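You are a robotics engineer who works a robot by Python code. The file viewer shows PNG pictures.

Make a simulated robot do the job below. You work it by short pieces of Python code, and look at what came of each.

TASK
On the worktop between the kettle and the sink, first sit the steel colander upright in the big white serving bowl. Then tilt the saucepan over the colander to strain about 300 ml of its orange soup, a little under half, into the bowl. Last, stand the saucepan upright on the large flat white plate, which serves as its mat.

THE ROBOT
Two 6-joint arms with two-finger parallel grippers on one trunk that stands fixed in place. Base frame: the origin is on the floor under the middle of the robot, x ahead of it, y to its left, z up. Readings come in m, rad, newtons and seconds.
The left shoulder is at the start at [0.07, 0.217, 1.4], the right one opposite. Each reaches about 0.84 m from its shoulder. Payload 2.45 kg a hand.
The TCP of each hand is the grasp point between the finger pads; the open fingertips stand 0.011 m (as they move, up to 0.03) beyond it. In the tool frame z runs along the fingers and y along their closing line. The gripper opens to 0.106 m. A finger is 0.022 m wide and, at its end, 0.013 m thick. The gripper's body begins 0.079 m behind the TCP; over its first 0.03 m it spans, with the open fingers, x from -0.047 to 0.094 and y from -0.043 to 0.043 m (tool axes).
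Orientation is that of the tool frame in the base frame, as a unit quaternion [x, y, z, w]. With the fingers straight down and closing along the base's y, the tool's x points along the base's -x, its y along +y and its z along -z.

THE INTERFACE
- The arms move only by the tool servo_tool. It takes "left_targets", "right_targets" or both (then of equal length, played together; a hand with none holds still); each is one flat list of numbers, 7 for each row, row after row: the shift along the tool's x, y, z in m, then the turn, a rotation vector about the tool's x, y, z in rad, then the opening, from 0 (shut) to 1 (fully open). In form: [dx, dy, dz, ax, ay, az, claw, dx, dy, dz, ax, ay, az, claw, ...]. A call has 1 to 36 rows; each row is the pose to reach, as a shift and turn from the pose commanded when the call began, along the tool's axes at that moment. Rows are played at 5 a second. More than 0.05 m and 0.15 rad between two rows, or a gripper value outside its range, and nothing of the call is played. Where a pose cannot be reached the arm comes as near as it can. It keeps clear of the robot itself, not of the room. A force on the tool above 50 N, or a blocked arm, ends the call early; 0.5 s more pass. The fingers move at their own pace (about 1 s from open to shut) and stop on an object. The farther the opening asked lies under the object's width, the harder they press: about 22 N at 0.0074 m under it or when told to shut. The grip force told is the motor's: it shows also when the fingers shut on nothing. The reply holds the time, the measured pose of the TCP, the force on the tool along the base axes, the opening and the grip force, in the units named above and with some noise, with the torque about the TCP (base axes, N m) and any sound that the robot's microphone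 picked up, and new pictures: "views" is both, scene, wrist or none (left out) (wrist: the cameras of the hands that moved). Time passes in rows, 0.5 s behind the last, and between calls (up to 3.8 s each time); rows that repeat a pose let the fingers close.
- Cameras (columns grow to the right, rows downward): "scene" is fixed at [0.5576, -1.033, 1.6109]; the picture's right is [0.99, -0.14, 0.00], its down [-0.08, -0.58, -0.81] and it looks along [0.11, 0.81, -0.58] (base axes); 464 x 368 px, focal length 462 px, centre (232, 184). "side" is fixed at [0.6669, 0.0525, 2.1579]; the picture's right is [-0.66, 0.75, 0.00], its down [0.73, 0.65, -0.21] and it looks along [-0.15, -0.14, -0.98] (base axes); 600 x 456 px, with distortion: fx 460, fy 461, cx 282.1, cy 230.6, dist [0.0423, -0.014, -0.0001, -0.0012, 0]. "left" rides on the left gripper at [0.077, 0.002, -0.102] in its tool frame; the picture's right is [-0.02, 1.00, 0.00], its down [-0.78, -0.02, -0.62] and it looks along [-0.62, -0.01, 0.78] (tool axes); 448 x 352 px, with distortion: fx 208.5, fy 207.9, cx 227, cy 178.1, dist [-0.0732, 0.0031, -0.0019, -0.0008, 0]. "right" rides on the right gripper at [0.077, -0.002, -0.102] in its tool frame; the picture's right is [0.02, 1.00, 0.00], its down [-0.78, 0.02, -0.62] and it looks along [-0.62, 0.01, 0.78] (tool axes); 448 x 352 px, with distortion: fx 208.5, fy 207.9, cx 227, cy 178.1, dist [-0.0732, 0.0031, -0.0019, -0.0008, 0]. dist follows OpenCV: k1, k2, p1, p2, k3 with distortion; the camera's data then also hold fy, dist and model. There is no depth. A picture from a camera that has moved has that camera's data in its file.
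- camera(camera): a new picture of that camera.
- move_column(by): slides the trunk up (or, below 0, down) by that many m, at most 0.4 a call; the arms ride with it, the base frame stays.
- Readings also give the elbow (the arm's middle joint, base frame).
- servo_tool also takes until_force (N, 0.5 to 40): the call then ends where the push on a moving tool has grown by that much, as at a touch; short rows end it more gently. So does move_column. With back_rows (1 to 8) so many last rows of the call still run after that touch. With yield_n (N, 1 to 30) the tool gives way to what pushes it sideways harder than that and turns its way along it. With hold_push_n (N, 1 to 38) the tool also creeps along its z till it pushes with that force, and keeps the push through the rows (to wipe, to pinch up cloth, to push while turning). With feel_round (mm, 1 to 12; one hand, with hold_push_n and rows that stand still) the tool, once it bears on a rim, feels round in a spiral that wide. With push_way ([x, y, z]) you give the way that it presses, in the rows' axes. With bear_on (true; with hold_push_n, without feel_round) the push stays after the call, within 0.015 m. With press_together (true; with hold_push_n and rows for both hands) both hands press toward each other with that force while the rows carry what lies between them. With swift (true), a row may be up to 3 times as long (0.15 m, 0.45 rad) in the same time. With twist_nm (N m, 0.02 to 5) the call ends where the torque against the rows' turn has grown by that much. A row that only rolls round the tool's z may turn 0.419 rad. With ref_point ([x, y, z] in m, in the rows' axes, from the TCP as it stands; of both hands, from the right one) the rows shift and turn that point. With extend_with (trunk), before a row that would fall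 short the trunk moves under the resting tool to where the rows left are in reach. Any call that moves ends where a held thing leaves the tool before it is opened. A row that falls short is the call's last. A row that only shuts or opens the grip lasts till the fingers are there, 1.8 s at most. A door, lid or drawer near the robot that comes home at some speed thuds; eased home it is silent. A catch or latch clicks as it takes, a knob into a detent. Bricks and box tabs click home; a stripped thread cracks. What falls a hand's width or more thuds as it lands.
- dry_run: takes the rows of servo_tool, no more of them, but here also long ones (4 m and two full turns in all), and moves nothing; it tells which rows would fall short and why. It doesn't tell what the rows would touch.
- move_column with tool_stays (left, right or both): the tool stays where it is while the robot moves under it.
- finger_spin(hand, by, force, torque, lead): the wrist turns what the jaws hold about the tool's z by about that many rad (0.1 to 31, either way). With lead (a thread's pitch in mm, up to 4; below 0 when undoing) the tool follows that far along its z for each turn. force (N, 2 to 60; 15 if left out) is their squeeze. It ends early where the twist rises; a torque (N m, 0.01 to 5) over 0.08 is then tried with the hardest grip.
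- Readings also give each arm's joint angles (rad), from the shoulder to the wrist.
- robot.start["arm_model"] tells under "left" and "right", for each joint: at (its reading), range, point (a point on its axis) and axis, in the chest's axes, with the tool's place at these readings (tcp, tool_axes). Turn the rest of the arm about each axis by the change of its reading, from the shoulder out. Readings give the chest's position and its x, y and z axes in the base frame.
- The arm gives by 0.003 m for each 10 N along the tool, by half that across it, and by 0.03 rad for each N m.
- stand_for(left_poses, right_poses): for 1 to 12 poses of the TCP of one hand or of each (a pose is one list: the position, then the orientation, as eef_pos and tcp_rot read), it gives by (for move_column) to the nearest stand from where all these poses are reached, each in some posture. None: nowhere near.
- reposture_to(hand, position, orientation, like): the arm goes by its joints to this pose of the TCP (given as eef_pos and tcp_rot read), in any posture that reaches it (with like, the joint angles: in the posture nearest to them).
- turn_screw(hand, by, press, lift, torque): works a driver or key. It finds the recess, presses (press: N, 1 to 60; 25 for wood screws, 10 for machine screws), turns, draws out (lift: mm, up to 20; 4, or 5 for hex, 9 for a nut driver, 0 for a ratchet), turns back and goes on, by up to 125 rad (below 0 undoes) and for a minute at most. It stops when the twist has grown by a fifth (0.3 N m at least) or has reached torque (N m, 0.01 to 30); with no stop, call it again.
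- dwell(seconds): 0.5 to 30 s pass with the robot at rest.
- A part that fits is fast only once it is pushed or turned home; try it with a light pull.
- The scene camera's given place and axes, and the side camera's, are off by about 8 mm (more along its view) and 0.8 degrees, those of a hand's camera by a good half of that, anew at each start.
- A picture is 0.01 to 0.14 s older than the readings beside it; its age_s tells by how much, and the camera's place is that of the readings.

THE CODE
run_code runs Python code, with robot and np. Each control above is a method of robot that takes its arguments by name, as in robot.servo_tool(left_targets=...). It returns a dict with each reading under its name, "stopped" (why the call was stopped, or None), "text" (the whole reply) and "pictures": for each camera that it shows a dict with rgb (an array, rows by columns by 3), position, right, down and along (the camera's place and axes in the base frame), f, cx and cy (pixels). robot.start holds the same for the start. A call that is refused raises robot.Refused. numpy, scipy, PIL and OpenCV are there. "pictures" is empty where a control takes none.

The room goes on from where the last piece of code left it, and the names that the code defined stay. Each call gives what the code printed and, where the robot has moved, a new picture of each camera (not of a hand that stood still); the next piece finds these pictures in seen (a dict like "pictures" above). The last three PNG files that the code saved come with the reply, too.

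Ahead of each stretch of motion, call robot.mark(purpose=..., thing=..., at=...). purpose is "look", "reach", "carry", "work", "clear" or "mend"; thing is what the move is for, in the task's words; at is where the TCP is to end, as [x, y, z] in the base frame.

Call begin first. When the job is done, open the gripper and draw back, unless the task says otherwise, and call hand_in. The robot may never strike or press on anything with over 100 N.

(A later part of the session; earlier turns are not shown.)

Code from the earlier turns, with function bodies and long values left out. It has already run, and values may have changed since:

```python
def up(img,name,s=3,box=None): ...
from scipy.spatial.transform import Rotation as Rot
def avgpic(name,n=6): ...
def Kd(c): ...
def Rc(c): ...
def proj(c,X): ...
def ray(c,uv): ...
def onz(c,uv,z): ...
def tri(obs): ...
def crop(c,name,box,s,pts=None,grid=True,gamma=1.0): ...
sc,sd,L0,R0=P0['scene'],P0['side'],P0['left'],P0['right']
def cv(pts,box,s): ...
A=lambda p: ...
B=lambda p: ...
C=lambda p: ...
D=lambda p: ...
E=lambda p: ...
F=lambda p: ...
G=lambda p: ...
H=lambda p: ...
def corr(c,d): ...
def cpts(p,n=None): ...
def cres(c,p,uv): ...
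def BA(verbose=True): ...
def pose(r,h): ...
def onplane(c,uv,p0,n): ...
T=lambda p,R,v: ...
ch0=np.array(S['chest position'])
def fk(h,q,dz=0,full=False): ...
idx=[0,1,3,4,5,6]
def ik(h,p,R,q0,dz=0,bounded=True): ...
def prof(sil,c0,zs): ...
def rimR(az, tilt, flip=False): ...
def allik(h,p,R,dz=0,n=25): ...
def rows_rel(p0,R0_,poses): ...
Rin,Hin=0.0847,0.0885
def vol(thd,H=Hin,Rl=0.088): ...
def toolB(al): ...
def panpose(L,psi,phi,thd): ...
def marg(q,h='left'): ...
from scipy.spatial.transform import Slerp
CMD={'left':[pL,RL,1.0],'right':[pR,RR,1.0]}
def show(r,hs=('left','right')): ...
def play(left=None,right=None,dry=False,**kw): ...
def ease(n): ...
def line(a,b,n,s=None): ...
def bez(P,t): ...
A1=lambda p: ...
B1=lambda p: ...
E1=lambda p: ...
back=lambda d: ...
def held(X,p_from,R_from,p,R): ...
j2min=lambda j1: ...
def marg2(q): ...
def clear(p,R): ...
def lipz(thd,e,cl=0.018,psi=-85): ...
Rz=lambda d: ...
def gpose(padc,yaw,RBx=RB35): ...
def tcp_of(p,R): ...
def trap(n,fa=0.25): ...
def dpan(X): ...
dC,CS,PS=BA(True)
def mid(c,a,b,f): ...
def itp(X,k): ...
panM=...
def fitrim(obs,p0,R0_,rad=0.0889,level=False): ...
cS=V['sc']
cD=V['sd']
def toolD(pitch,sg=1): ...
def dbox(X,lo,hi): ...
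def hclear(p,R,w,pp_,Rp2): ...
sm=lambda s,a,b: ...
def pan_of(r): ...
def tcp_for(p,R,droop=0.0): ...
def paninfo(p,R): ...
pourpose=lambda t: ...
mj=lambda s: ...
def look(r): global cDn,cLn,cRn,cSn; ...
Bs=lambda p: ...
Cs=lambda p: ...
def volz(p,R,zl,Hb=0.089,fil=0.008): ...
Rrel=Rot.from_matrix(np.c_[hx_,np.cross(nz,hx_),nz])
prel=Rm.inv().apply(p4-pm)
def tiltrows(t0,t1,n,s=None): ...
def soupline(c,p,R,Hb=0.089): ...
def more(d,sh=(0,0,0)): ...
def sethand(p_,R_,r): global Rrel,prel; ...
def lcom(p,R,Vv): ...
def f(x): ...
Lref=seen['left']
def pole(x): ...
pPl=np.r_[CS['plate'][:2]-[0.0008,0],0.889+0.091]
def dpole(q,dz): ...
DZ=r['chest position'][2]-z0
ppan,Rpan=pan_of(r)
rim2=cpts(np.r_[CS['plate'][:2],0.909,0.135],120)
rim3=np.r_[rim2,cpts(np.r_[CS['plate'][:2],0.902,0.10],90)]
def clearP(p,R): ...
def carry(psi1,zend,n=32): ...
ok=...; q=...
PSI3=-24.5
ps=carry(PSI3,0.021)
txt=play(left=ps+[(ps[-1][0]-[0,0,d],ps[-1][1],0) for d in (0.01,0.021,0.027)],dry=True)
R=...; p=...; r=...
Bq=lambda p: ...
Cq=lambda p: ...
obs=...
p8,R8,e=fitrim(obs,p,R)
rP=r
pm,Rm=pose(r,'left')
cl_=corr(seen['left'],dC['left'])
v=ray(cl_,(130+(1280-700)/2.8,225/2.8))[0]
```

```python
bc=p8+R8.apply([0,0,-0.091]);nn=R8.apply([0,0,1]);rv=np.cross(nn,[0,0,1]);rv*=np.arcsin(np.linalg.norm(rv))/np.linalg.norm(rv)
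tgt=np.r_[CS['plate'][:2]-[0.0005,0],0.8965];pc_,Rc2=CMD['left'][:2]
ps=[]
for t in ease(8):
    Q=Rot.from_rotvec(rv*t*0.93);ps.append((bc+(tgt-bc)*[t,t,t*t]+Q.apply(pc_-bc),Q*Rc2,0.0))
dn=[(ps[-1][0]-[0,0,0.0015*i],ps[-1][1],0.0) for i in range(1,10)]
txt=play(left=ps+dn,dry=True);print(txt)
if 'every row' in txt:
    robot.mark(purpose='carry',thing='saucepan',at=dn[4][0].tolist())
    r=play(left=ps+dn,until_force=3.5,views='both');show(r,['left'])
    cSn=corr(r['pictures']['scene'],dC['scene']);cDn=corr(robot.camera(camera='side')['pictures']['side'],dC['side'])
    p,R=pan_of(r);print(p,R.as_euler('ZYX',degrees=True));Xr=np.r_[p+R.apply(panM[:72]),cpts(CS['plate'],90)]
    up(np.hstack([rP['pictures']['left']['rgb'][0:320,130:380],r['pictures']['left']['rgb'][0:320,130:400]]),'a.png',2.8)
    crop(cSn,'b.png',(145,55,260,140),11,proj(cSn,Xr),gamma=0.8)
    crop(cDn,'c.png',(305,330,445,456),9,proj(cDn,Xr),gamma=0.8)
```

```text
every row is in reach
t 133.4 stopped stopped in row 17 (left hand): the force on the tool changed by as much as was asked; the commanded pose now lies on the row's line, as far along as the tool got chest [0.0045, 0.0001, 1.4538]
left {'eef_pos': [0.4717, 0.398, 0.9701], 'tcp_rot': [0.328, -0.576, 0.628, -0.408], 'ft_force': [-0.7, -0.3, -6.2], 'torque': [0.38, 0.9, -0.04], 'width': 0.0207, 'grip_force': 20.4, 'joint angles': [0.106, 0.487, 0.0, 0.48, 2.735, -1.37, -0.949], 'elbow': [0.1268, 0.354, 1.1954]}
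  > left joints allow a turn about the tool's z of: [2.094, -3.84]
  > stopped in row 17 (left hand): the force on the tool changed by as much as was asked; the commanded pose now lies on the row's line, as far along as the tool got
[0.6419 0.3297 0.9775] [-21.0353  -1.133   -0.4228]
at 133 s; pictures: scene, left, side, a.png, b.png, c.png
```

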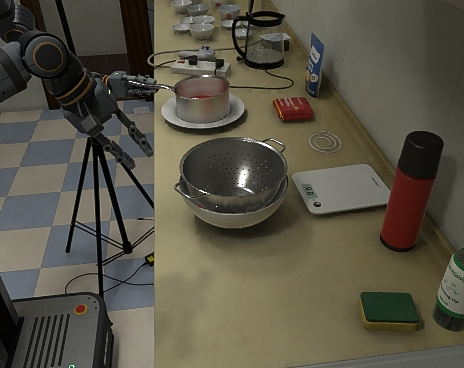

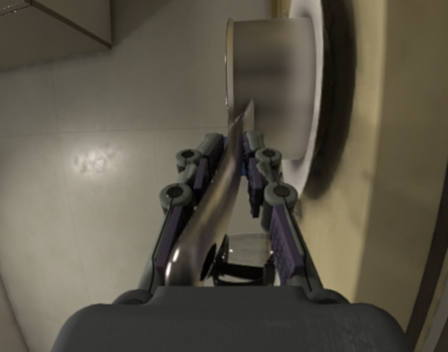

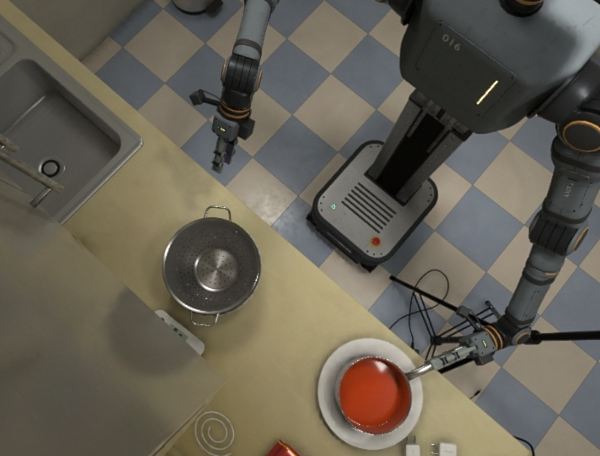

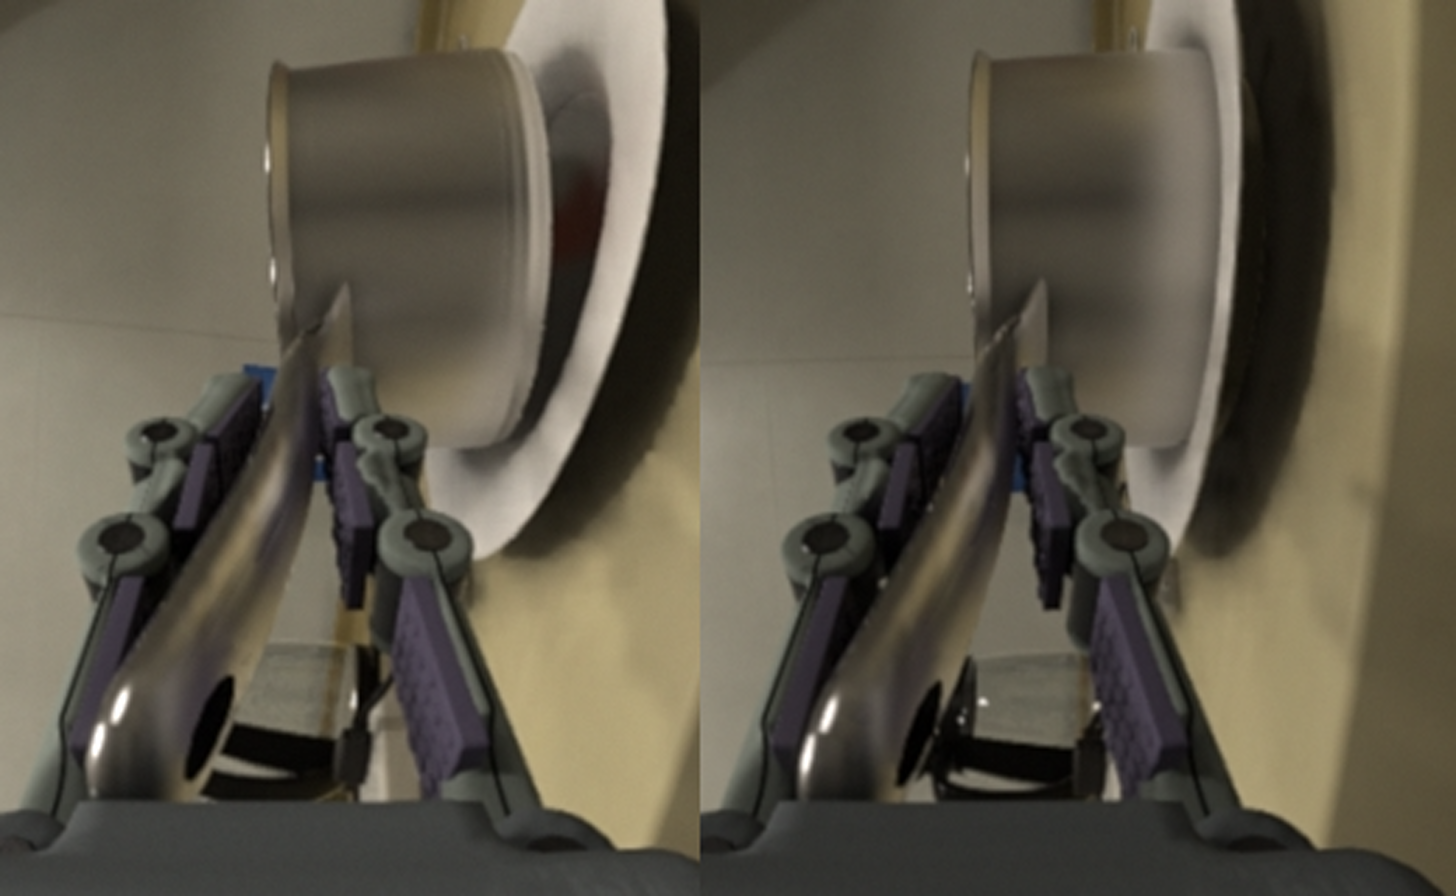

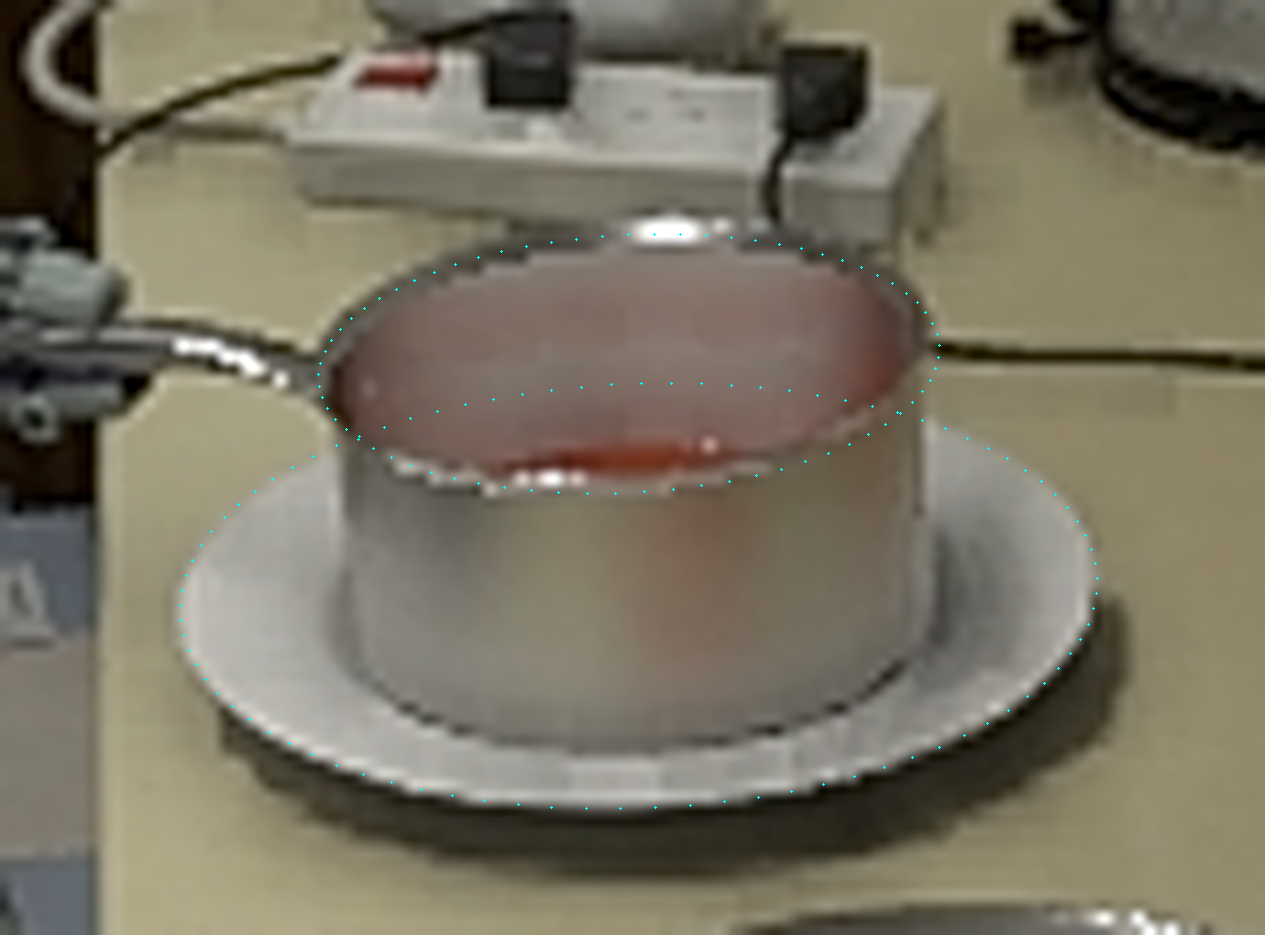

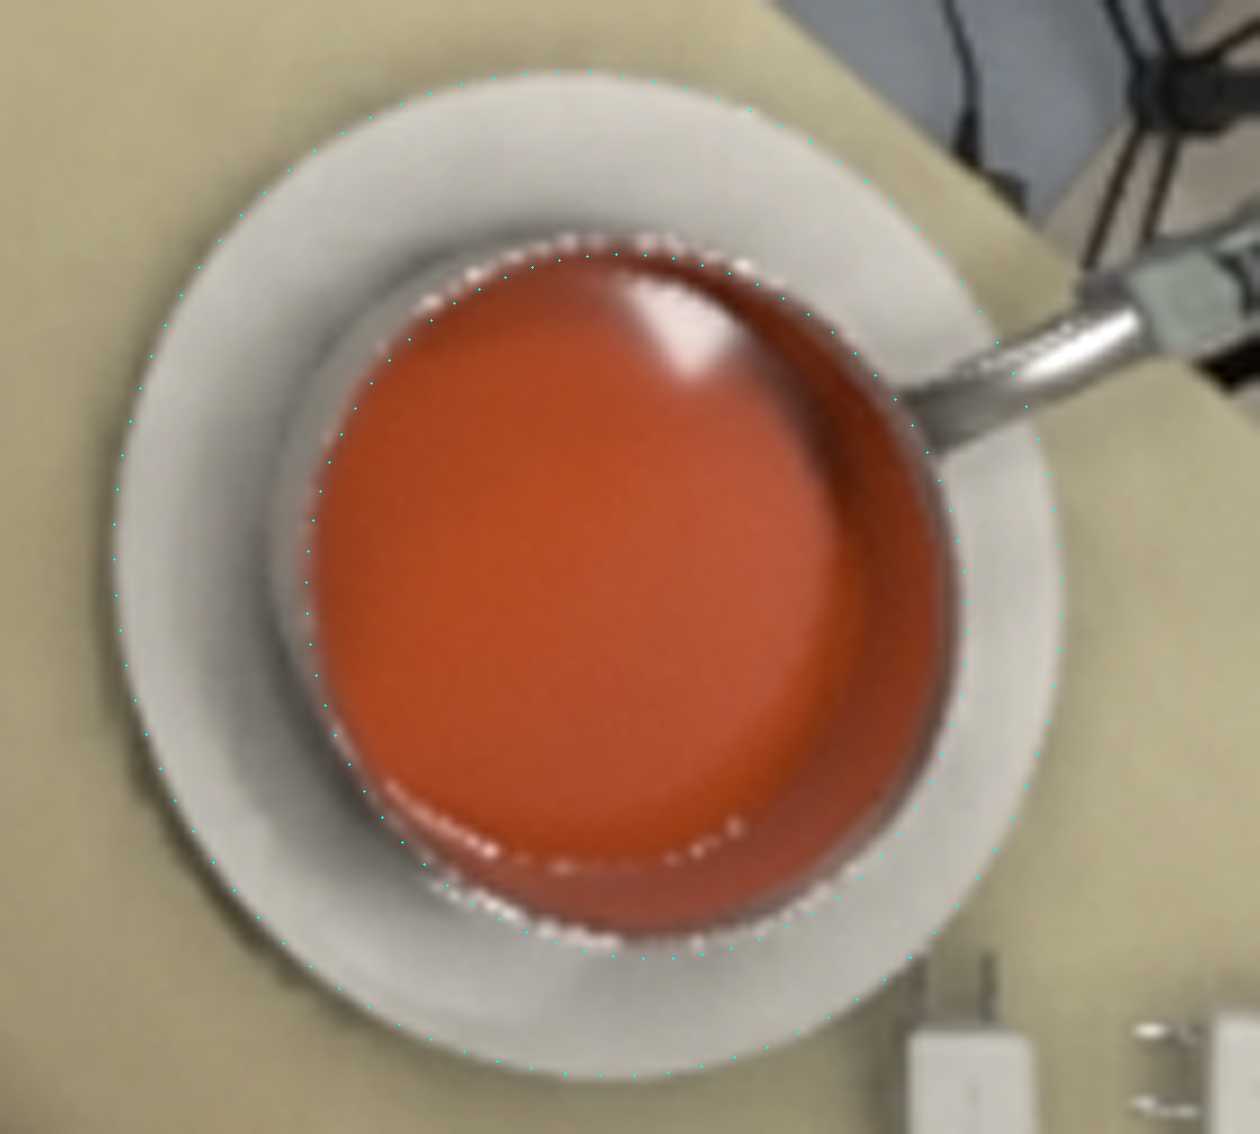

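```python
p0,R0c,_=CMD['left'];DZ=r['chest position'][2]-ch0[2]+0.001
zt=R0c.apply([0,0,1]);yaw=np.degrees(np.arctan2(zt[1],zt[0]));print(yaw,np.degrees(np.arcsin(zt[2])));Ry_=Rz(yaw)
gO=0.07/0.106;R1c=Ry_*toolD(-1.0);p1=p0+[0,0,0.005]
ps=[(p0+(p1-p0)*t,Slerp([0,1],Rot.concatenate([R0c,R1c]))(t),g/0.106) for t,g in zip((0.05,0.2,0.45,0.75,1.0),(0.022,0.032,0.045,0.06,0.07))]
pend=p1+Ry_.apply([-0.07,-0.13,0.03]);R2c=Ry_*toolD(10)
sl=Slerp([0,1],Rot.concatenate([R1c,R2c]))
ps+=[(bez([p1,p1+Ry_.apply([-0.025,-0.012,0.002]),p1+Ry_.apply([-0.04,-0.08,0.002]),pend],t),sl(t),gO) for t in ease(11)]
pfin=np.array([0.640,0.328,0.9835]);cl=np.array([hclear(p,R,g*0.106,pfin,Rz(-22)) for p,R,g in ps]);print(cl.T.round(3))
q=np.array(r['left_joint angles']);dp_=[]
for w in ps: q,e=ik('left',w[0],w[1],q,DZ);dp_.append(dpole(q,DZ))
print(np.round(dp_,3),q.round(2))
txt=play(left=ps,dry=True);print(txt)
if 'every row' in txt and min(dp_)>0.085 and cl[4:].min()>0.001:
    robot.mark(purpose='clear',thing='saucepan',at=pend.tolist())
    r=play(left=ps,views='both');show(r)
    cSn=corr(avgpic('scene',4),dC['scene']);cDn=corr(avgpic('side',4),dC['side'])
    crop(cSn,'b.png',(120,50,330,260),6,None,gamma=0.8)
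    crop(cDn,'c.png',(140,190,470,456),4.2,None,gamma=0.8)
    d=np.abs(cSn['rgb'].astype(int)-sc['rgb']).max(2).clip(0,63).astype(np.uint8)*4;d2=np.abs(cDn['rgb'].astype(int)-sd['rgb']).max(2).clip(0,63).astype(np.uint8)*4
    up(np.hstack([np.pad(d,((0,88),(0,0))),d2]),'a.png',1.4)
```

```text
-27.329852536142766 6.976528731457977
[[ 0.005  0.004  0.004  0.003  0.003  0.005  0.009  0.015  0.023  0.032  0.043  0.06   0.08   0.096  0.108  0.112]
 [ 0.013  0.013  0.012  0.012  0.011  0.013  0.018  0.024  0.031  0.039  0.049  0.061  0.076  0.091  0.102  0.106]
 [-0.006 -0.001  0.008  0.018  0.025  0.025  0.025  0.025  0.025  0.027  0.04   0.057  0.073  0.086  0.095  0.099]
 [-0.008 -0.006 -0.004 -0.001  0.003  0.003  0.004  0.006  0.01   0.02   0.04   0.062  0.082  0.099  0.11   0.114]]
[0.105 0.104 0.104 0.103 0.103 0.102 0.1   0.099 0.102 0.11  0.122 0.134 0.147 0.157 0.165 0.167] [-0.68  0.66  0.    1.55  2.86 -0.72 -0.86]
left hand would fall short: row 11, 12, 13, 14, 15, 16 (row 11: joint 4 at its end (1 is at the shoulder); short by 0.012 m and 0.017 rad; another posture of the arm reaches the last pose; with extend_with the robot looks for a place from which the rows are in reach)
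at 133 s; pictures: scene, side
```

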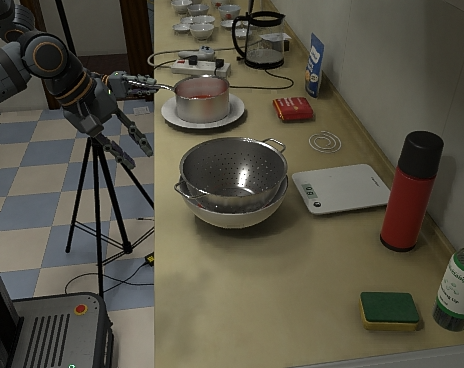

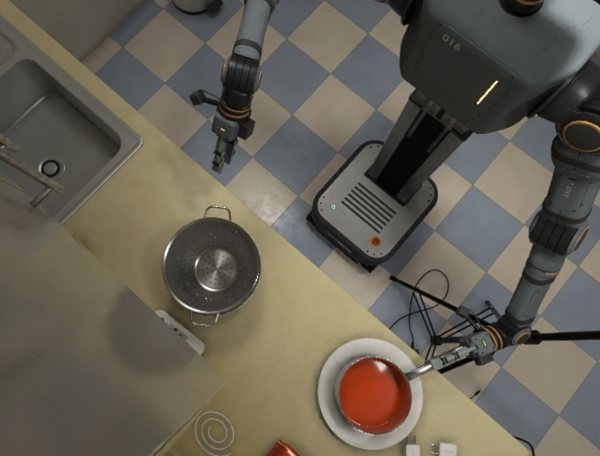

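```python
p1=p0+[0,0,0.010]
ps=[(p0+(p1-p0)*t,Slerp([0,1],Rot.concatenate([R0c,R1c]))(t),g/0.106) for t,g in zip((0.05,0.2,0.45,0.75,1.0),(0.022,0.032,0.045,0.06,0.07))]
pend=p1+Ry_.apply([-0.05,-0.14,0.02]);R2c=Rz(yaw-16)*toolD(8)
sl=Slerp([0,1],Rot.concatenate([R1c,R2c]))
ps+=[(bez([p1,p1+Ry_.apply([-0.02,-0.03,0.002]),p1+Ry_.apply([-0.03,-0.09,0.002]),pend],t),sl(t),gO) for t in ease(11)]
cl=np.array([hclear(p,R,g*0.106,pfin,Rz(-22)) for p,R,g in ps]);print(cl.T.round(3))
q=np.array(r['left_joint angles']);dp_=[]
for w in ps: q,e=ik('left',w[0],w[1],q,DZ);dp_.append(dpole(q,DZ))
print(np.round(dp_,3),q.round(2))
txt=play(left=ps,dry=True);print(txt)
if 'every row' in txt and min(dp_)>0.085 and cl[4:].min()>0.001:
    robot.mark(purpose='clear',thing='saucepan',at=pend.tolist())
    r=play(left=ps,views='both');show(r)
    cSn=corr(avgpic('scene',4),dC['scene']);cDn=corr(avgpic('side',4),dC['side'])
    crop(cSn,'b.png',(120,50,330,260),6,None,gamma=0.8)
    crop(cDn,'c.png',(140,190,470,456),4.2,None,gamma=0.8)
    d=np.abs(cSn['rgb'].astype(int)-sc['rgb']).max(2).clip(0,63).astype(np.uint8)*4;d2=np.abs(cDn['rgb'].astype(int)-sd['rgb']).max(2).clip(0,63).astype(np.uint8)*4
    up(np.hstack([np.pad(d,((0,88),(0,0))),d2]),'a.png',1.4)
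```

```text
[[ 0.005  0.004  0.003  0.003  0.003  0.004  0.008  0.012  0.016  0.022  0.029  0.043  0.058  0.071  0.08   0.083]
 [ 0.013  0.013  0.012  0.011  0.011  0.013  0.016  0.02   0.024  0.027  0.032  0.038  0.048  0.059  0.067  0.07 ]
 [-0.006  0.     0.01   0.019  0.022  0.022  0.022  0.022  0.024  0.032  0.044  0.059  0.074  0.087  0.096  0.099]
 [-0.008 -0.006 -0.002  0.003  0.008  0.008  0.009  0.011  0.012  0.021  0.036  0.054  0.07   0.084  0.094  0.097]]
[0.105 0.104 0.104 0.103 0.103 0.102 0.101 0.099 0.1   0.103 0.11  0.118 0.126 0.133 0.138 0.14 ] [-0.59  0.68  0.    1.47  2.69 -0.92 -0.74]
every row is in reach
t 138.6 stopped None chest [0.0026, 0.0007, 1.4541]
left {'eef_pos': [0.3628, 0.2926, 1.0027], 'tcp_rot': [-0.303, 0.697, -0.598, 0.255], 'ft_force': [0.4, 0.8, -0.8], 'torque': [-0.01, 0.02, 0.0], 'width': 0.0694, 'grip_force': 0.1, 'joint angles': [-0.611, 0.705, 0.0, 1.515, 2.695, -0.88, -0.726], 'elbow': [-0.0366, 0.4079, 1.2535]}
right {'eef_pos': [0.4687, -0.2996, 1.1593], 'tcp_rot': [0.741, -0.62, 0.165, -0.199], 'ft_force': [0.1, -0.8, -0.6], 'torque': [0.0, -0.03, 0.02], 'width': 0.0282, 'grip_force': 0.0, 'joint angles': [-0.129, 0.99, 0.0, 2.236, 0.826, -1.319, -1.187], 'elbow': [0.0772, -0.4659, 1.2865]}
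  > left joints allow a turn about the tool's z of: [2.269, -3.665]
at 139 s; pictures: scene, left, side, b.png, c.png, a.png
```

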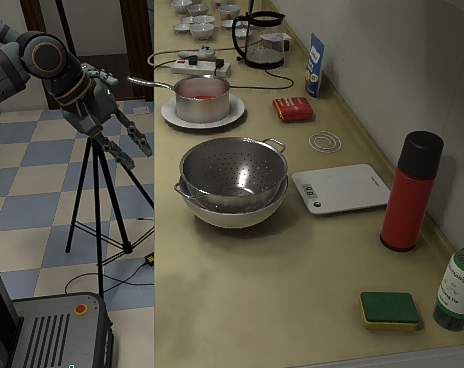

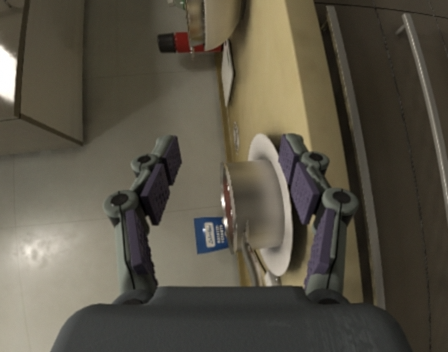

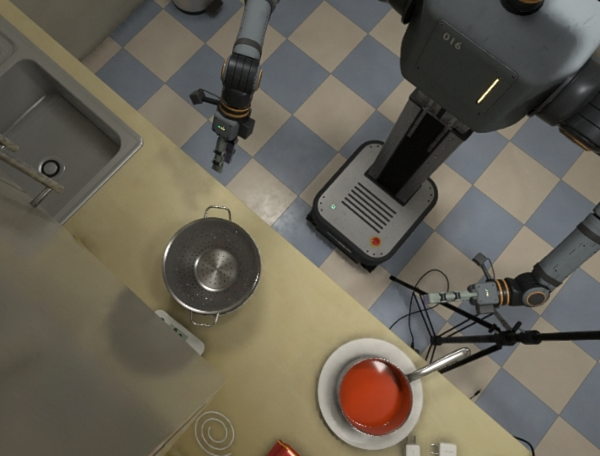

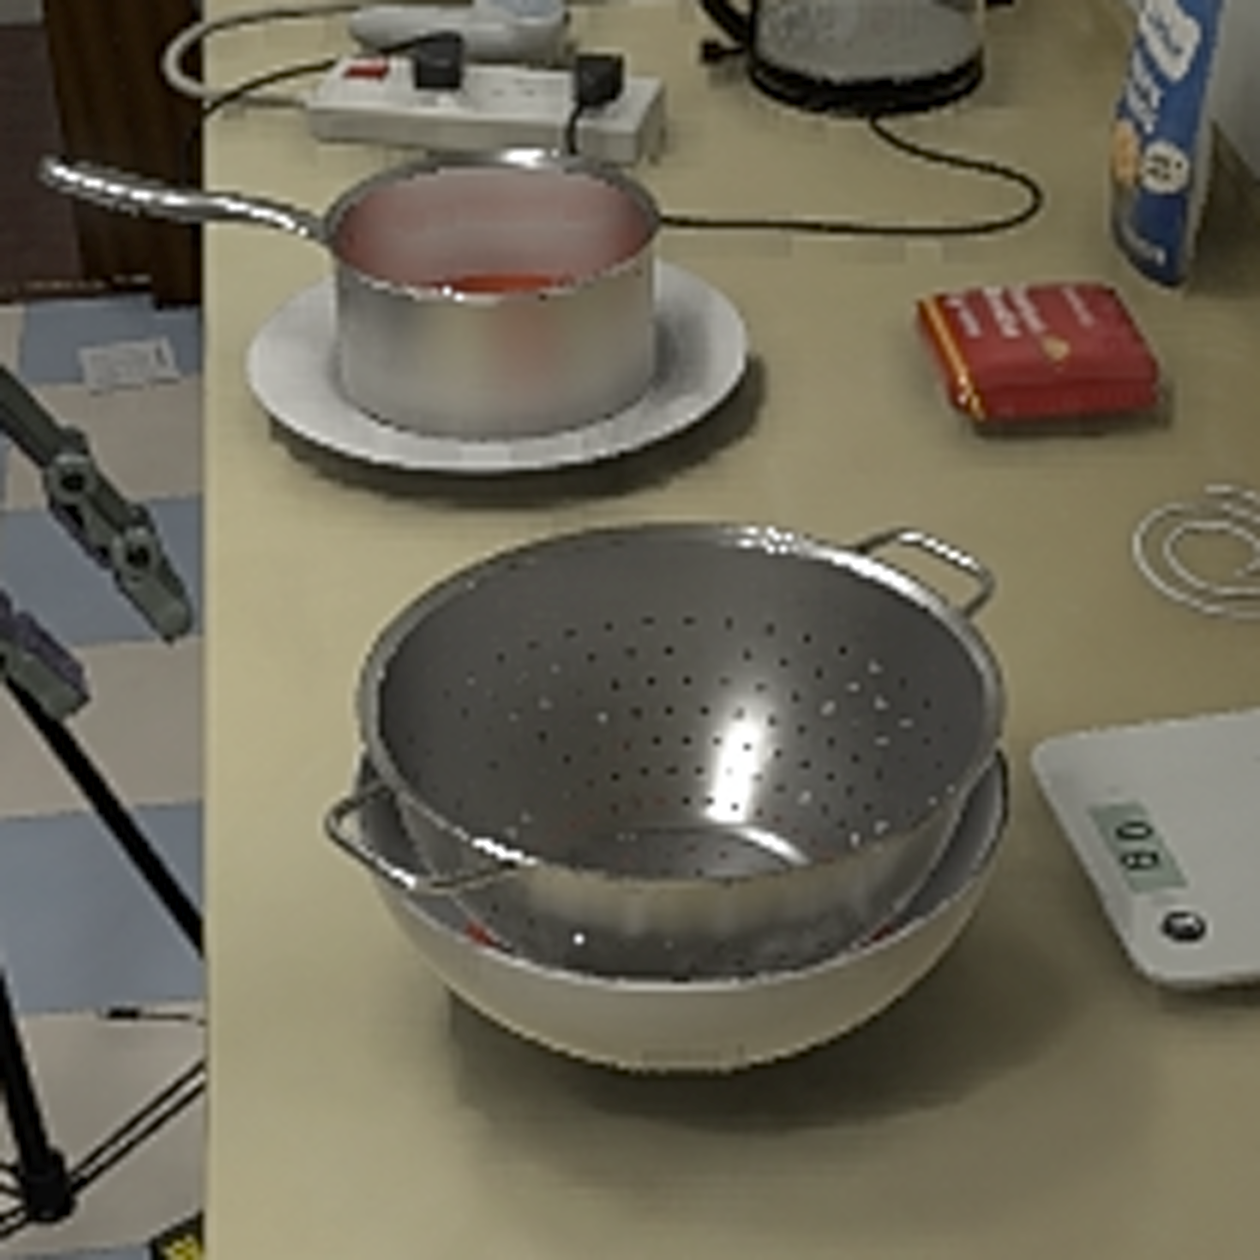

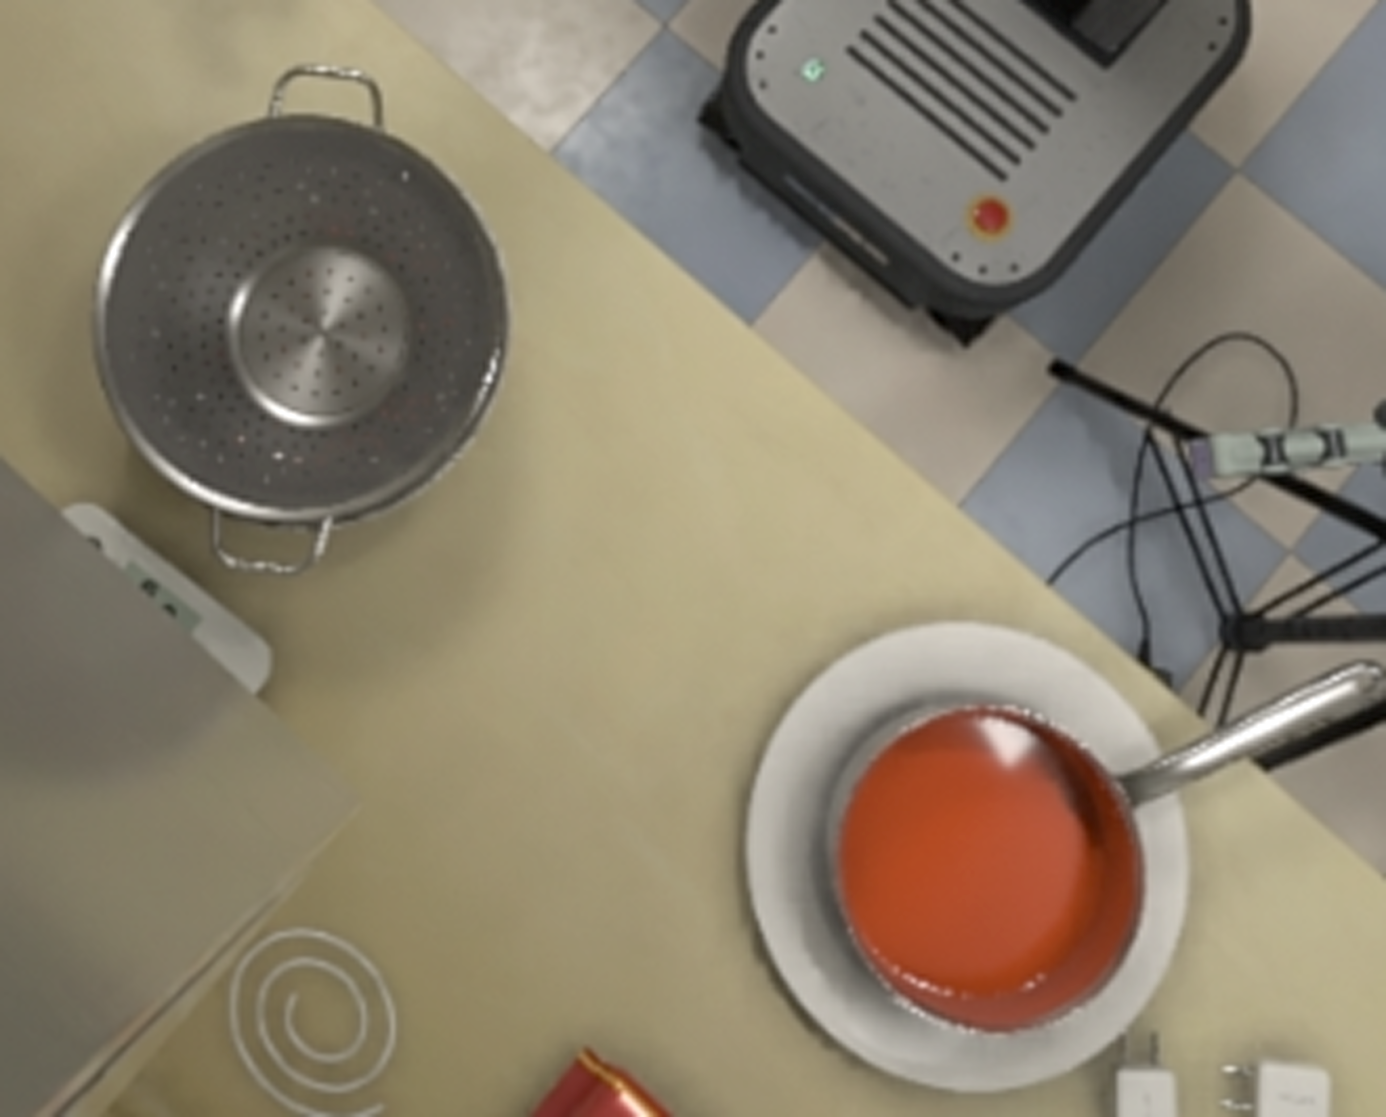

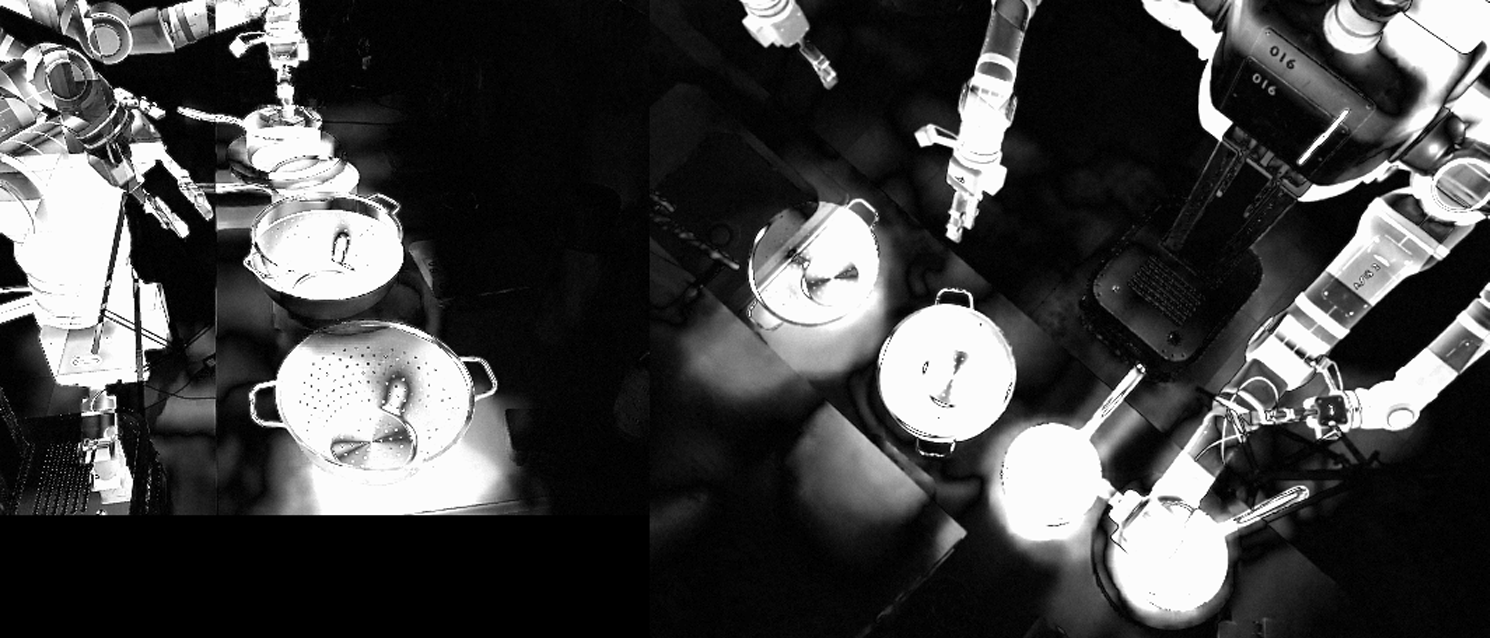

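```python
Bq=lambda p:cv(p,(120,50),6);Cq=lambda p:cv(p,(140,190),4.2)
obs=[(cS,Bq([(325,228),(345,195),(400,165),(490,150),(580,158),(640,185),(662,220),(640,260),(575,288),(490,298),(400,290),(345,262)])),
 (cD,Cq([(836,862),(855,785),(905,727),(980,703),(1060,724),(1120,785),(1144,875),(1125,955),(1070,1015),(1000,1035),(920,1012),(860,948)]))]
p9,R9,e=fitrim(obs,pfin,Rz(-22));print(p9,R9.as_euler('ZYX',degrees=True),e,'off centre',p9[:2]-CS['plate'][:2])
v=R9.inv().apply(ray(cS,Bq((505,275)))[0]);o_=R9.inv().apply(cS['position']-p9);t=np.roots([v[:2]@v[:2],2*o_[:2]@v[:2],o_[:2]@o_[:2]-Rin**2]).max();zl=(p9+R9.apply(o_+v*t))[2]
print('poured',volz(np.array([0,0,0.9742]),Rz(0),0.9162)[0]-volz(p9,R9,zl)[0])
```

```text
[0.6415 0.3284 0.98  ] [-21.9988   0.2831   0.4927] 0.3082364905763249 off centre [-0.0003 -0.0005]
poured 314.3462815889162
at 139 s; pictures: none, as the robot has not moved
```

Request:
hand_in()

```text
Handed in.
```

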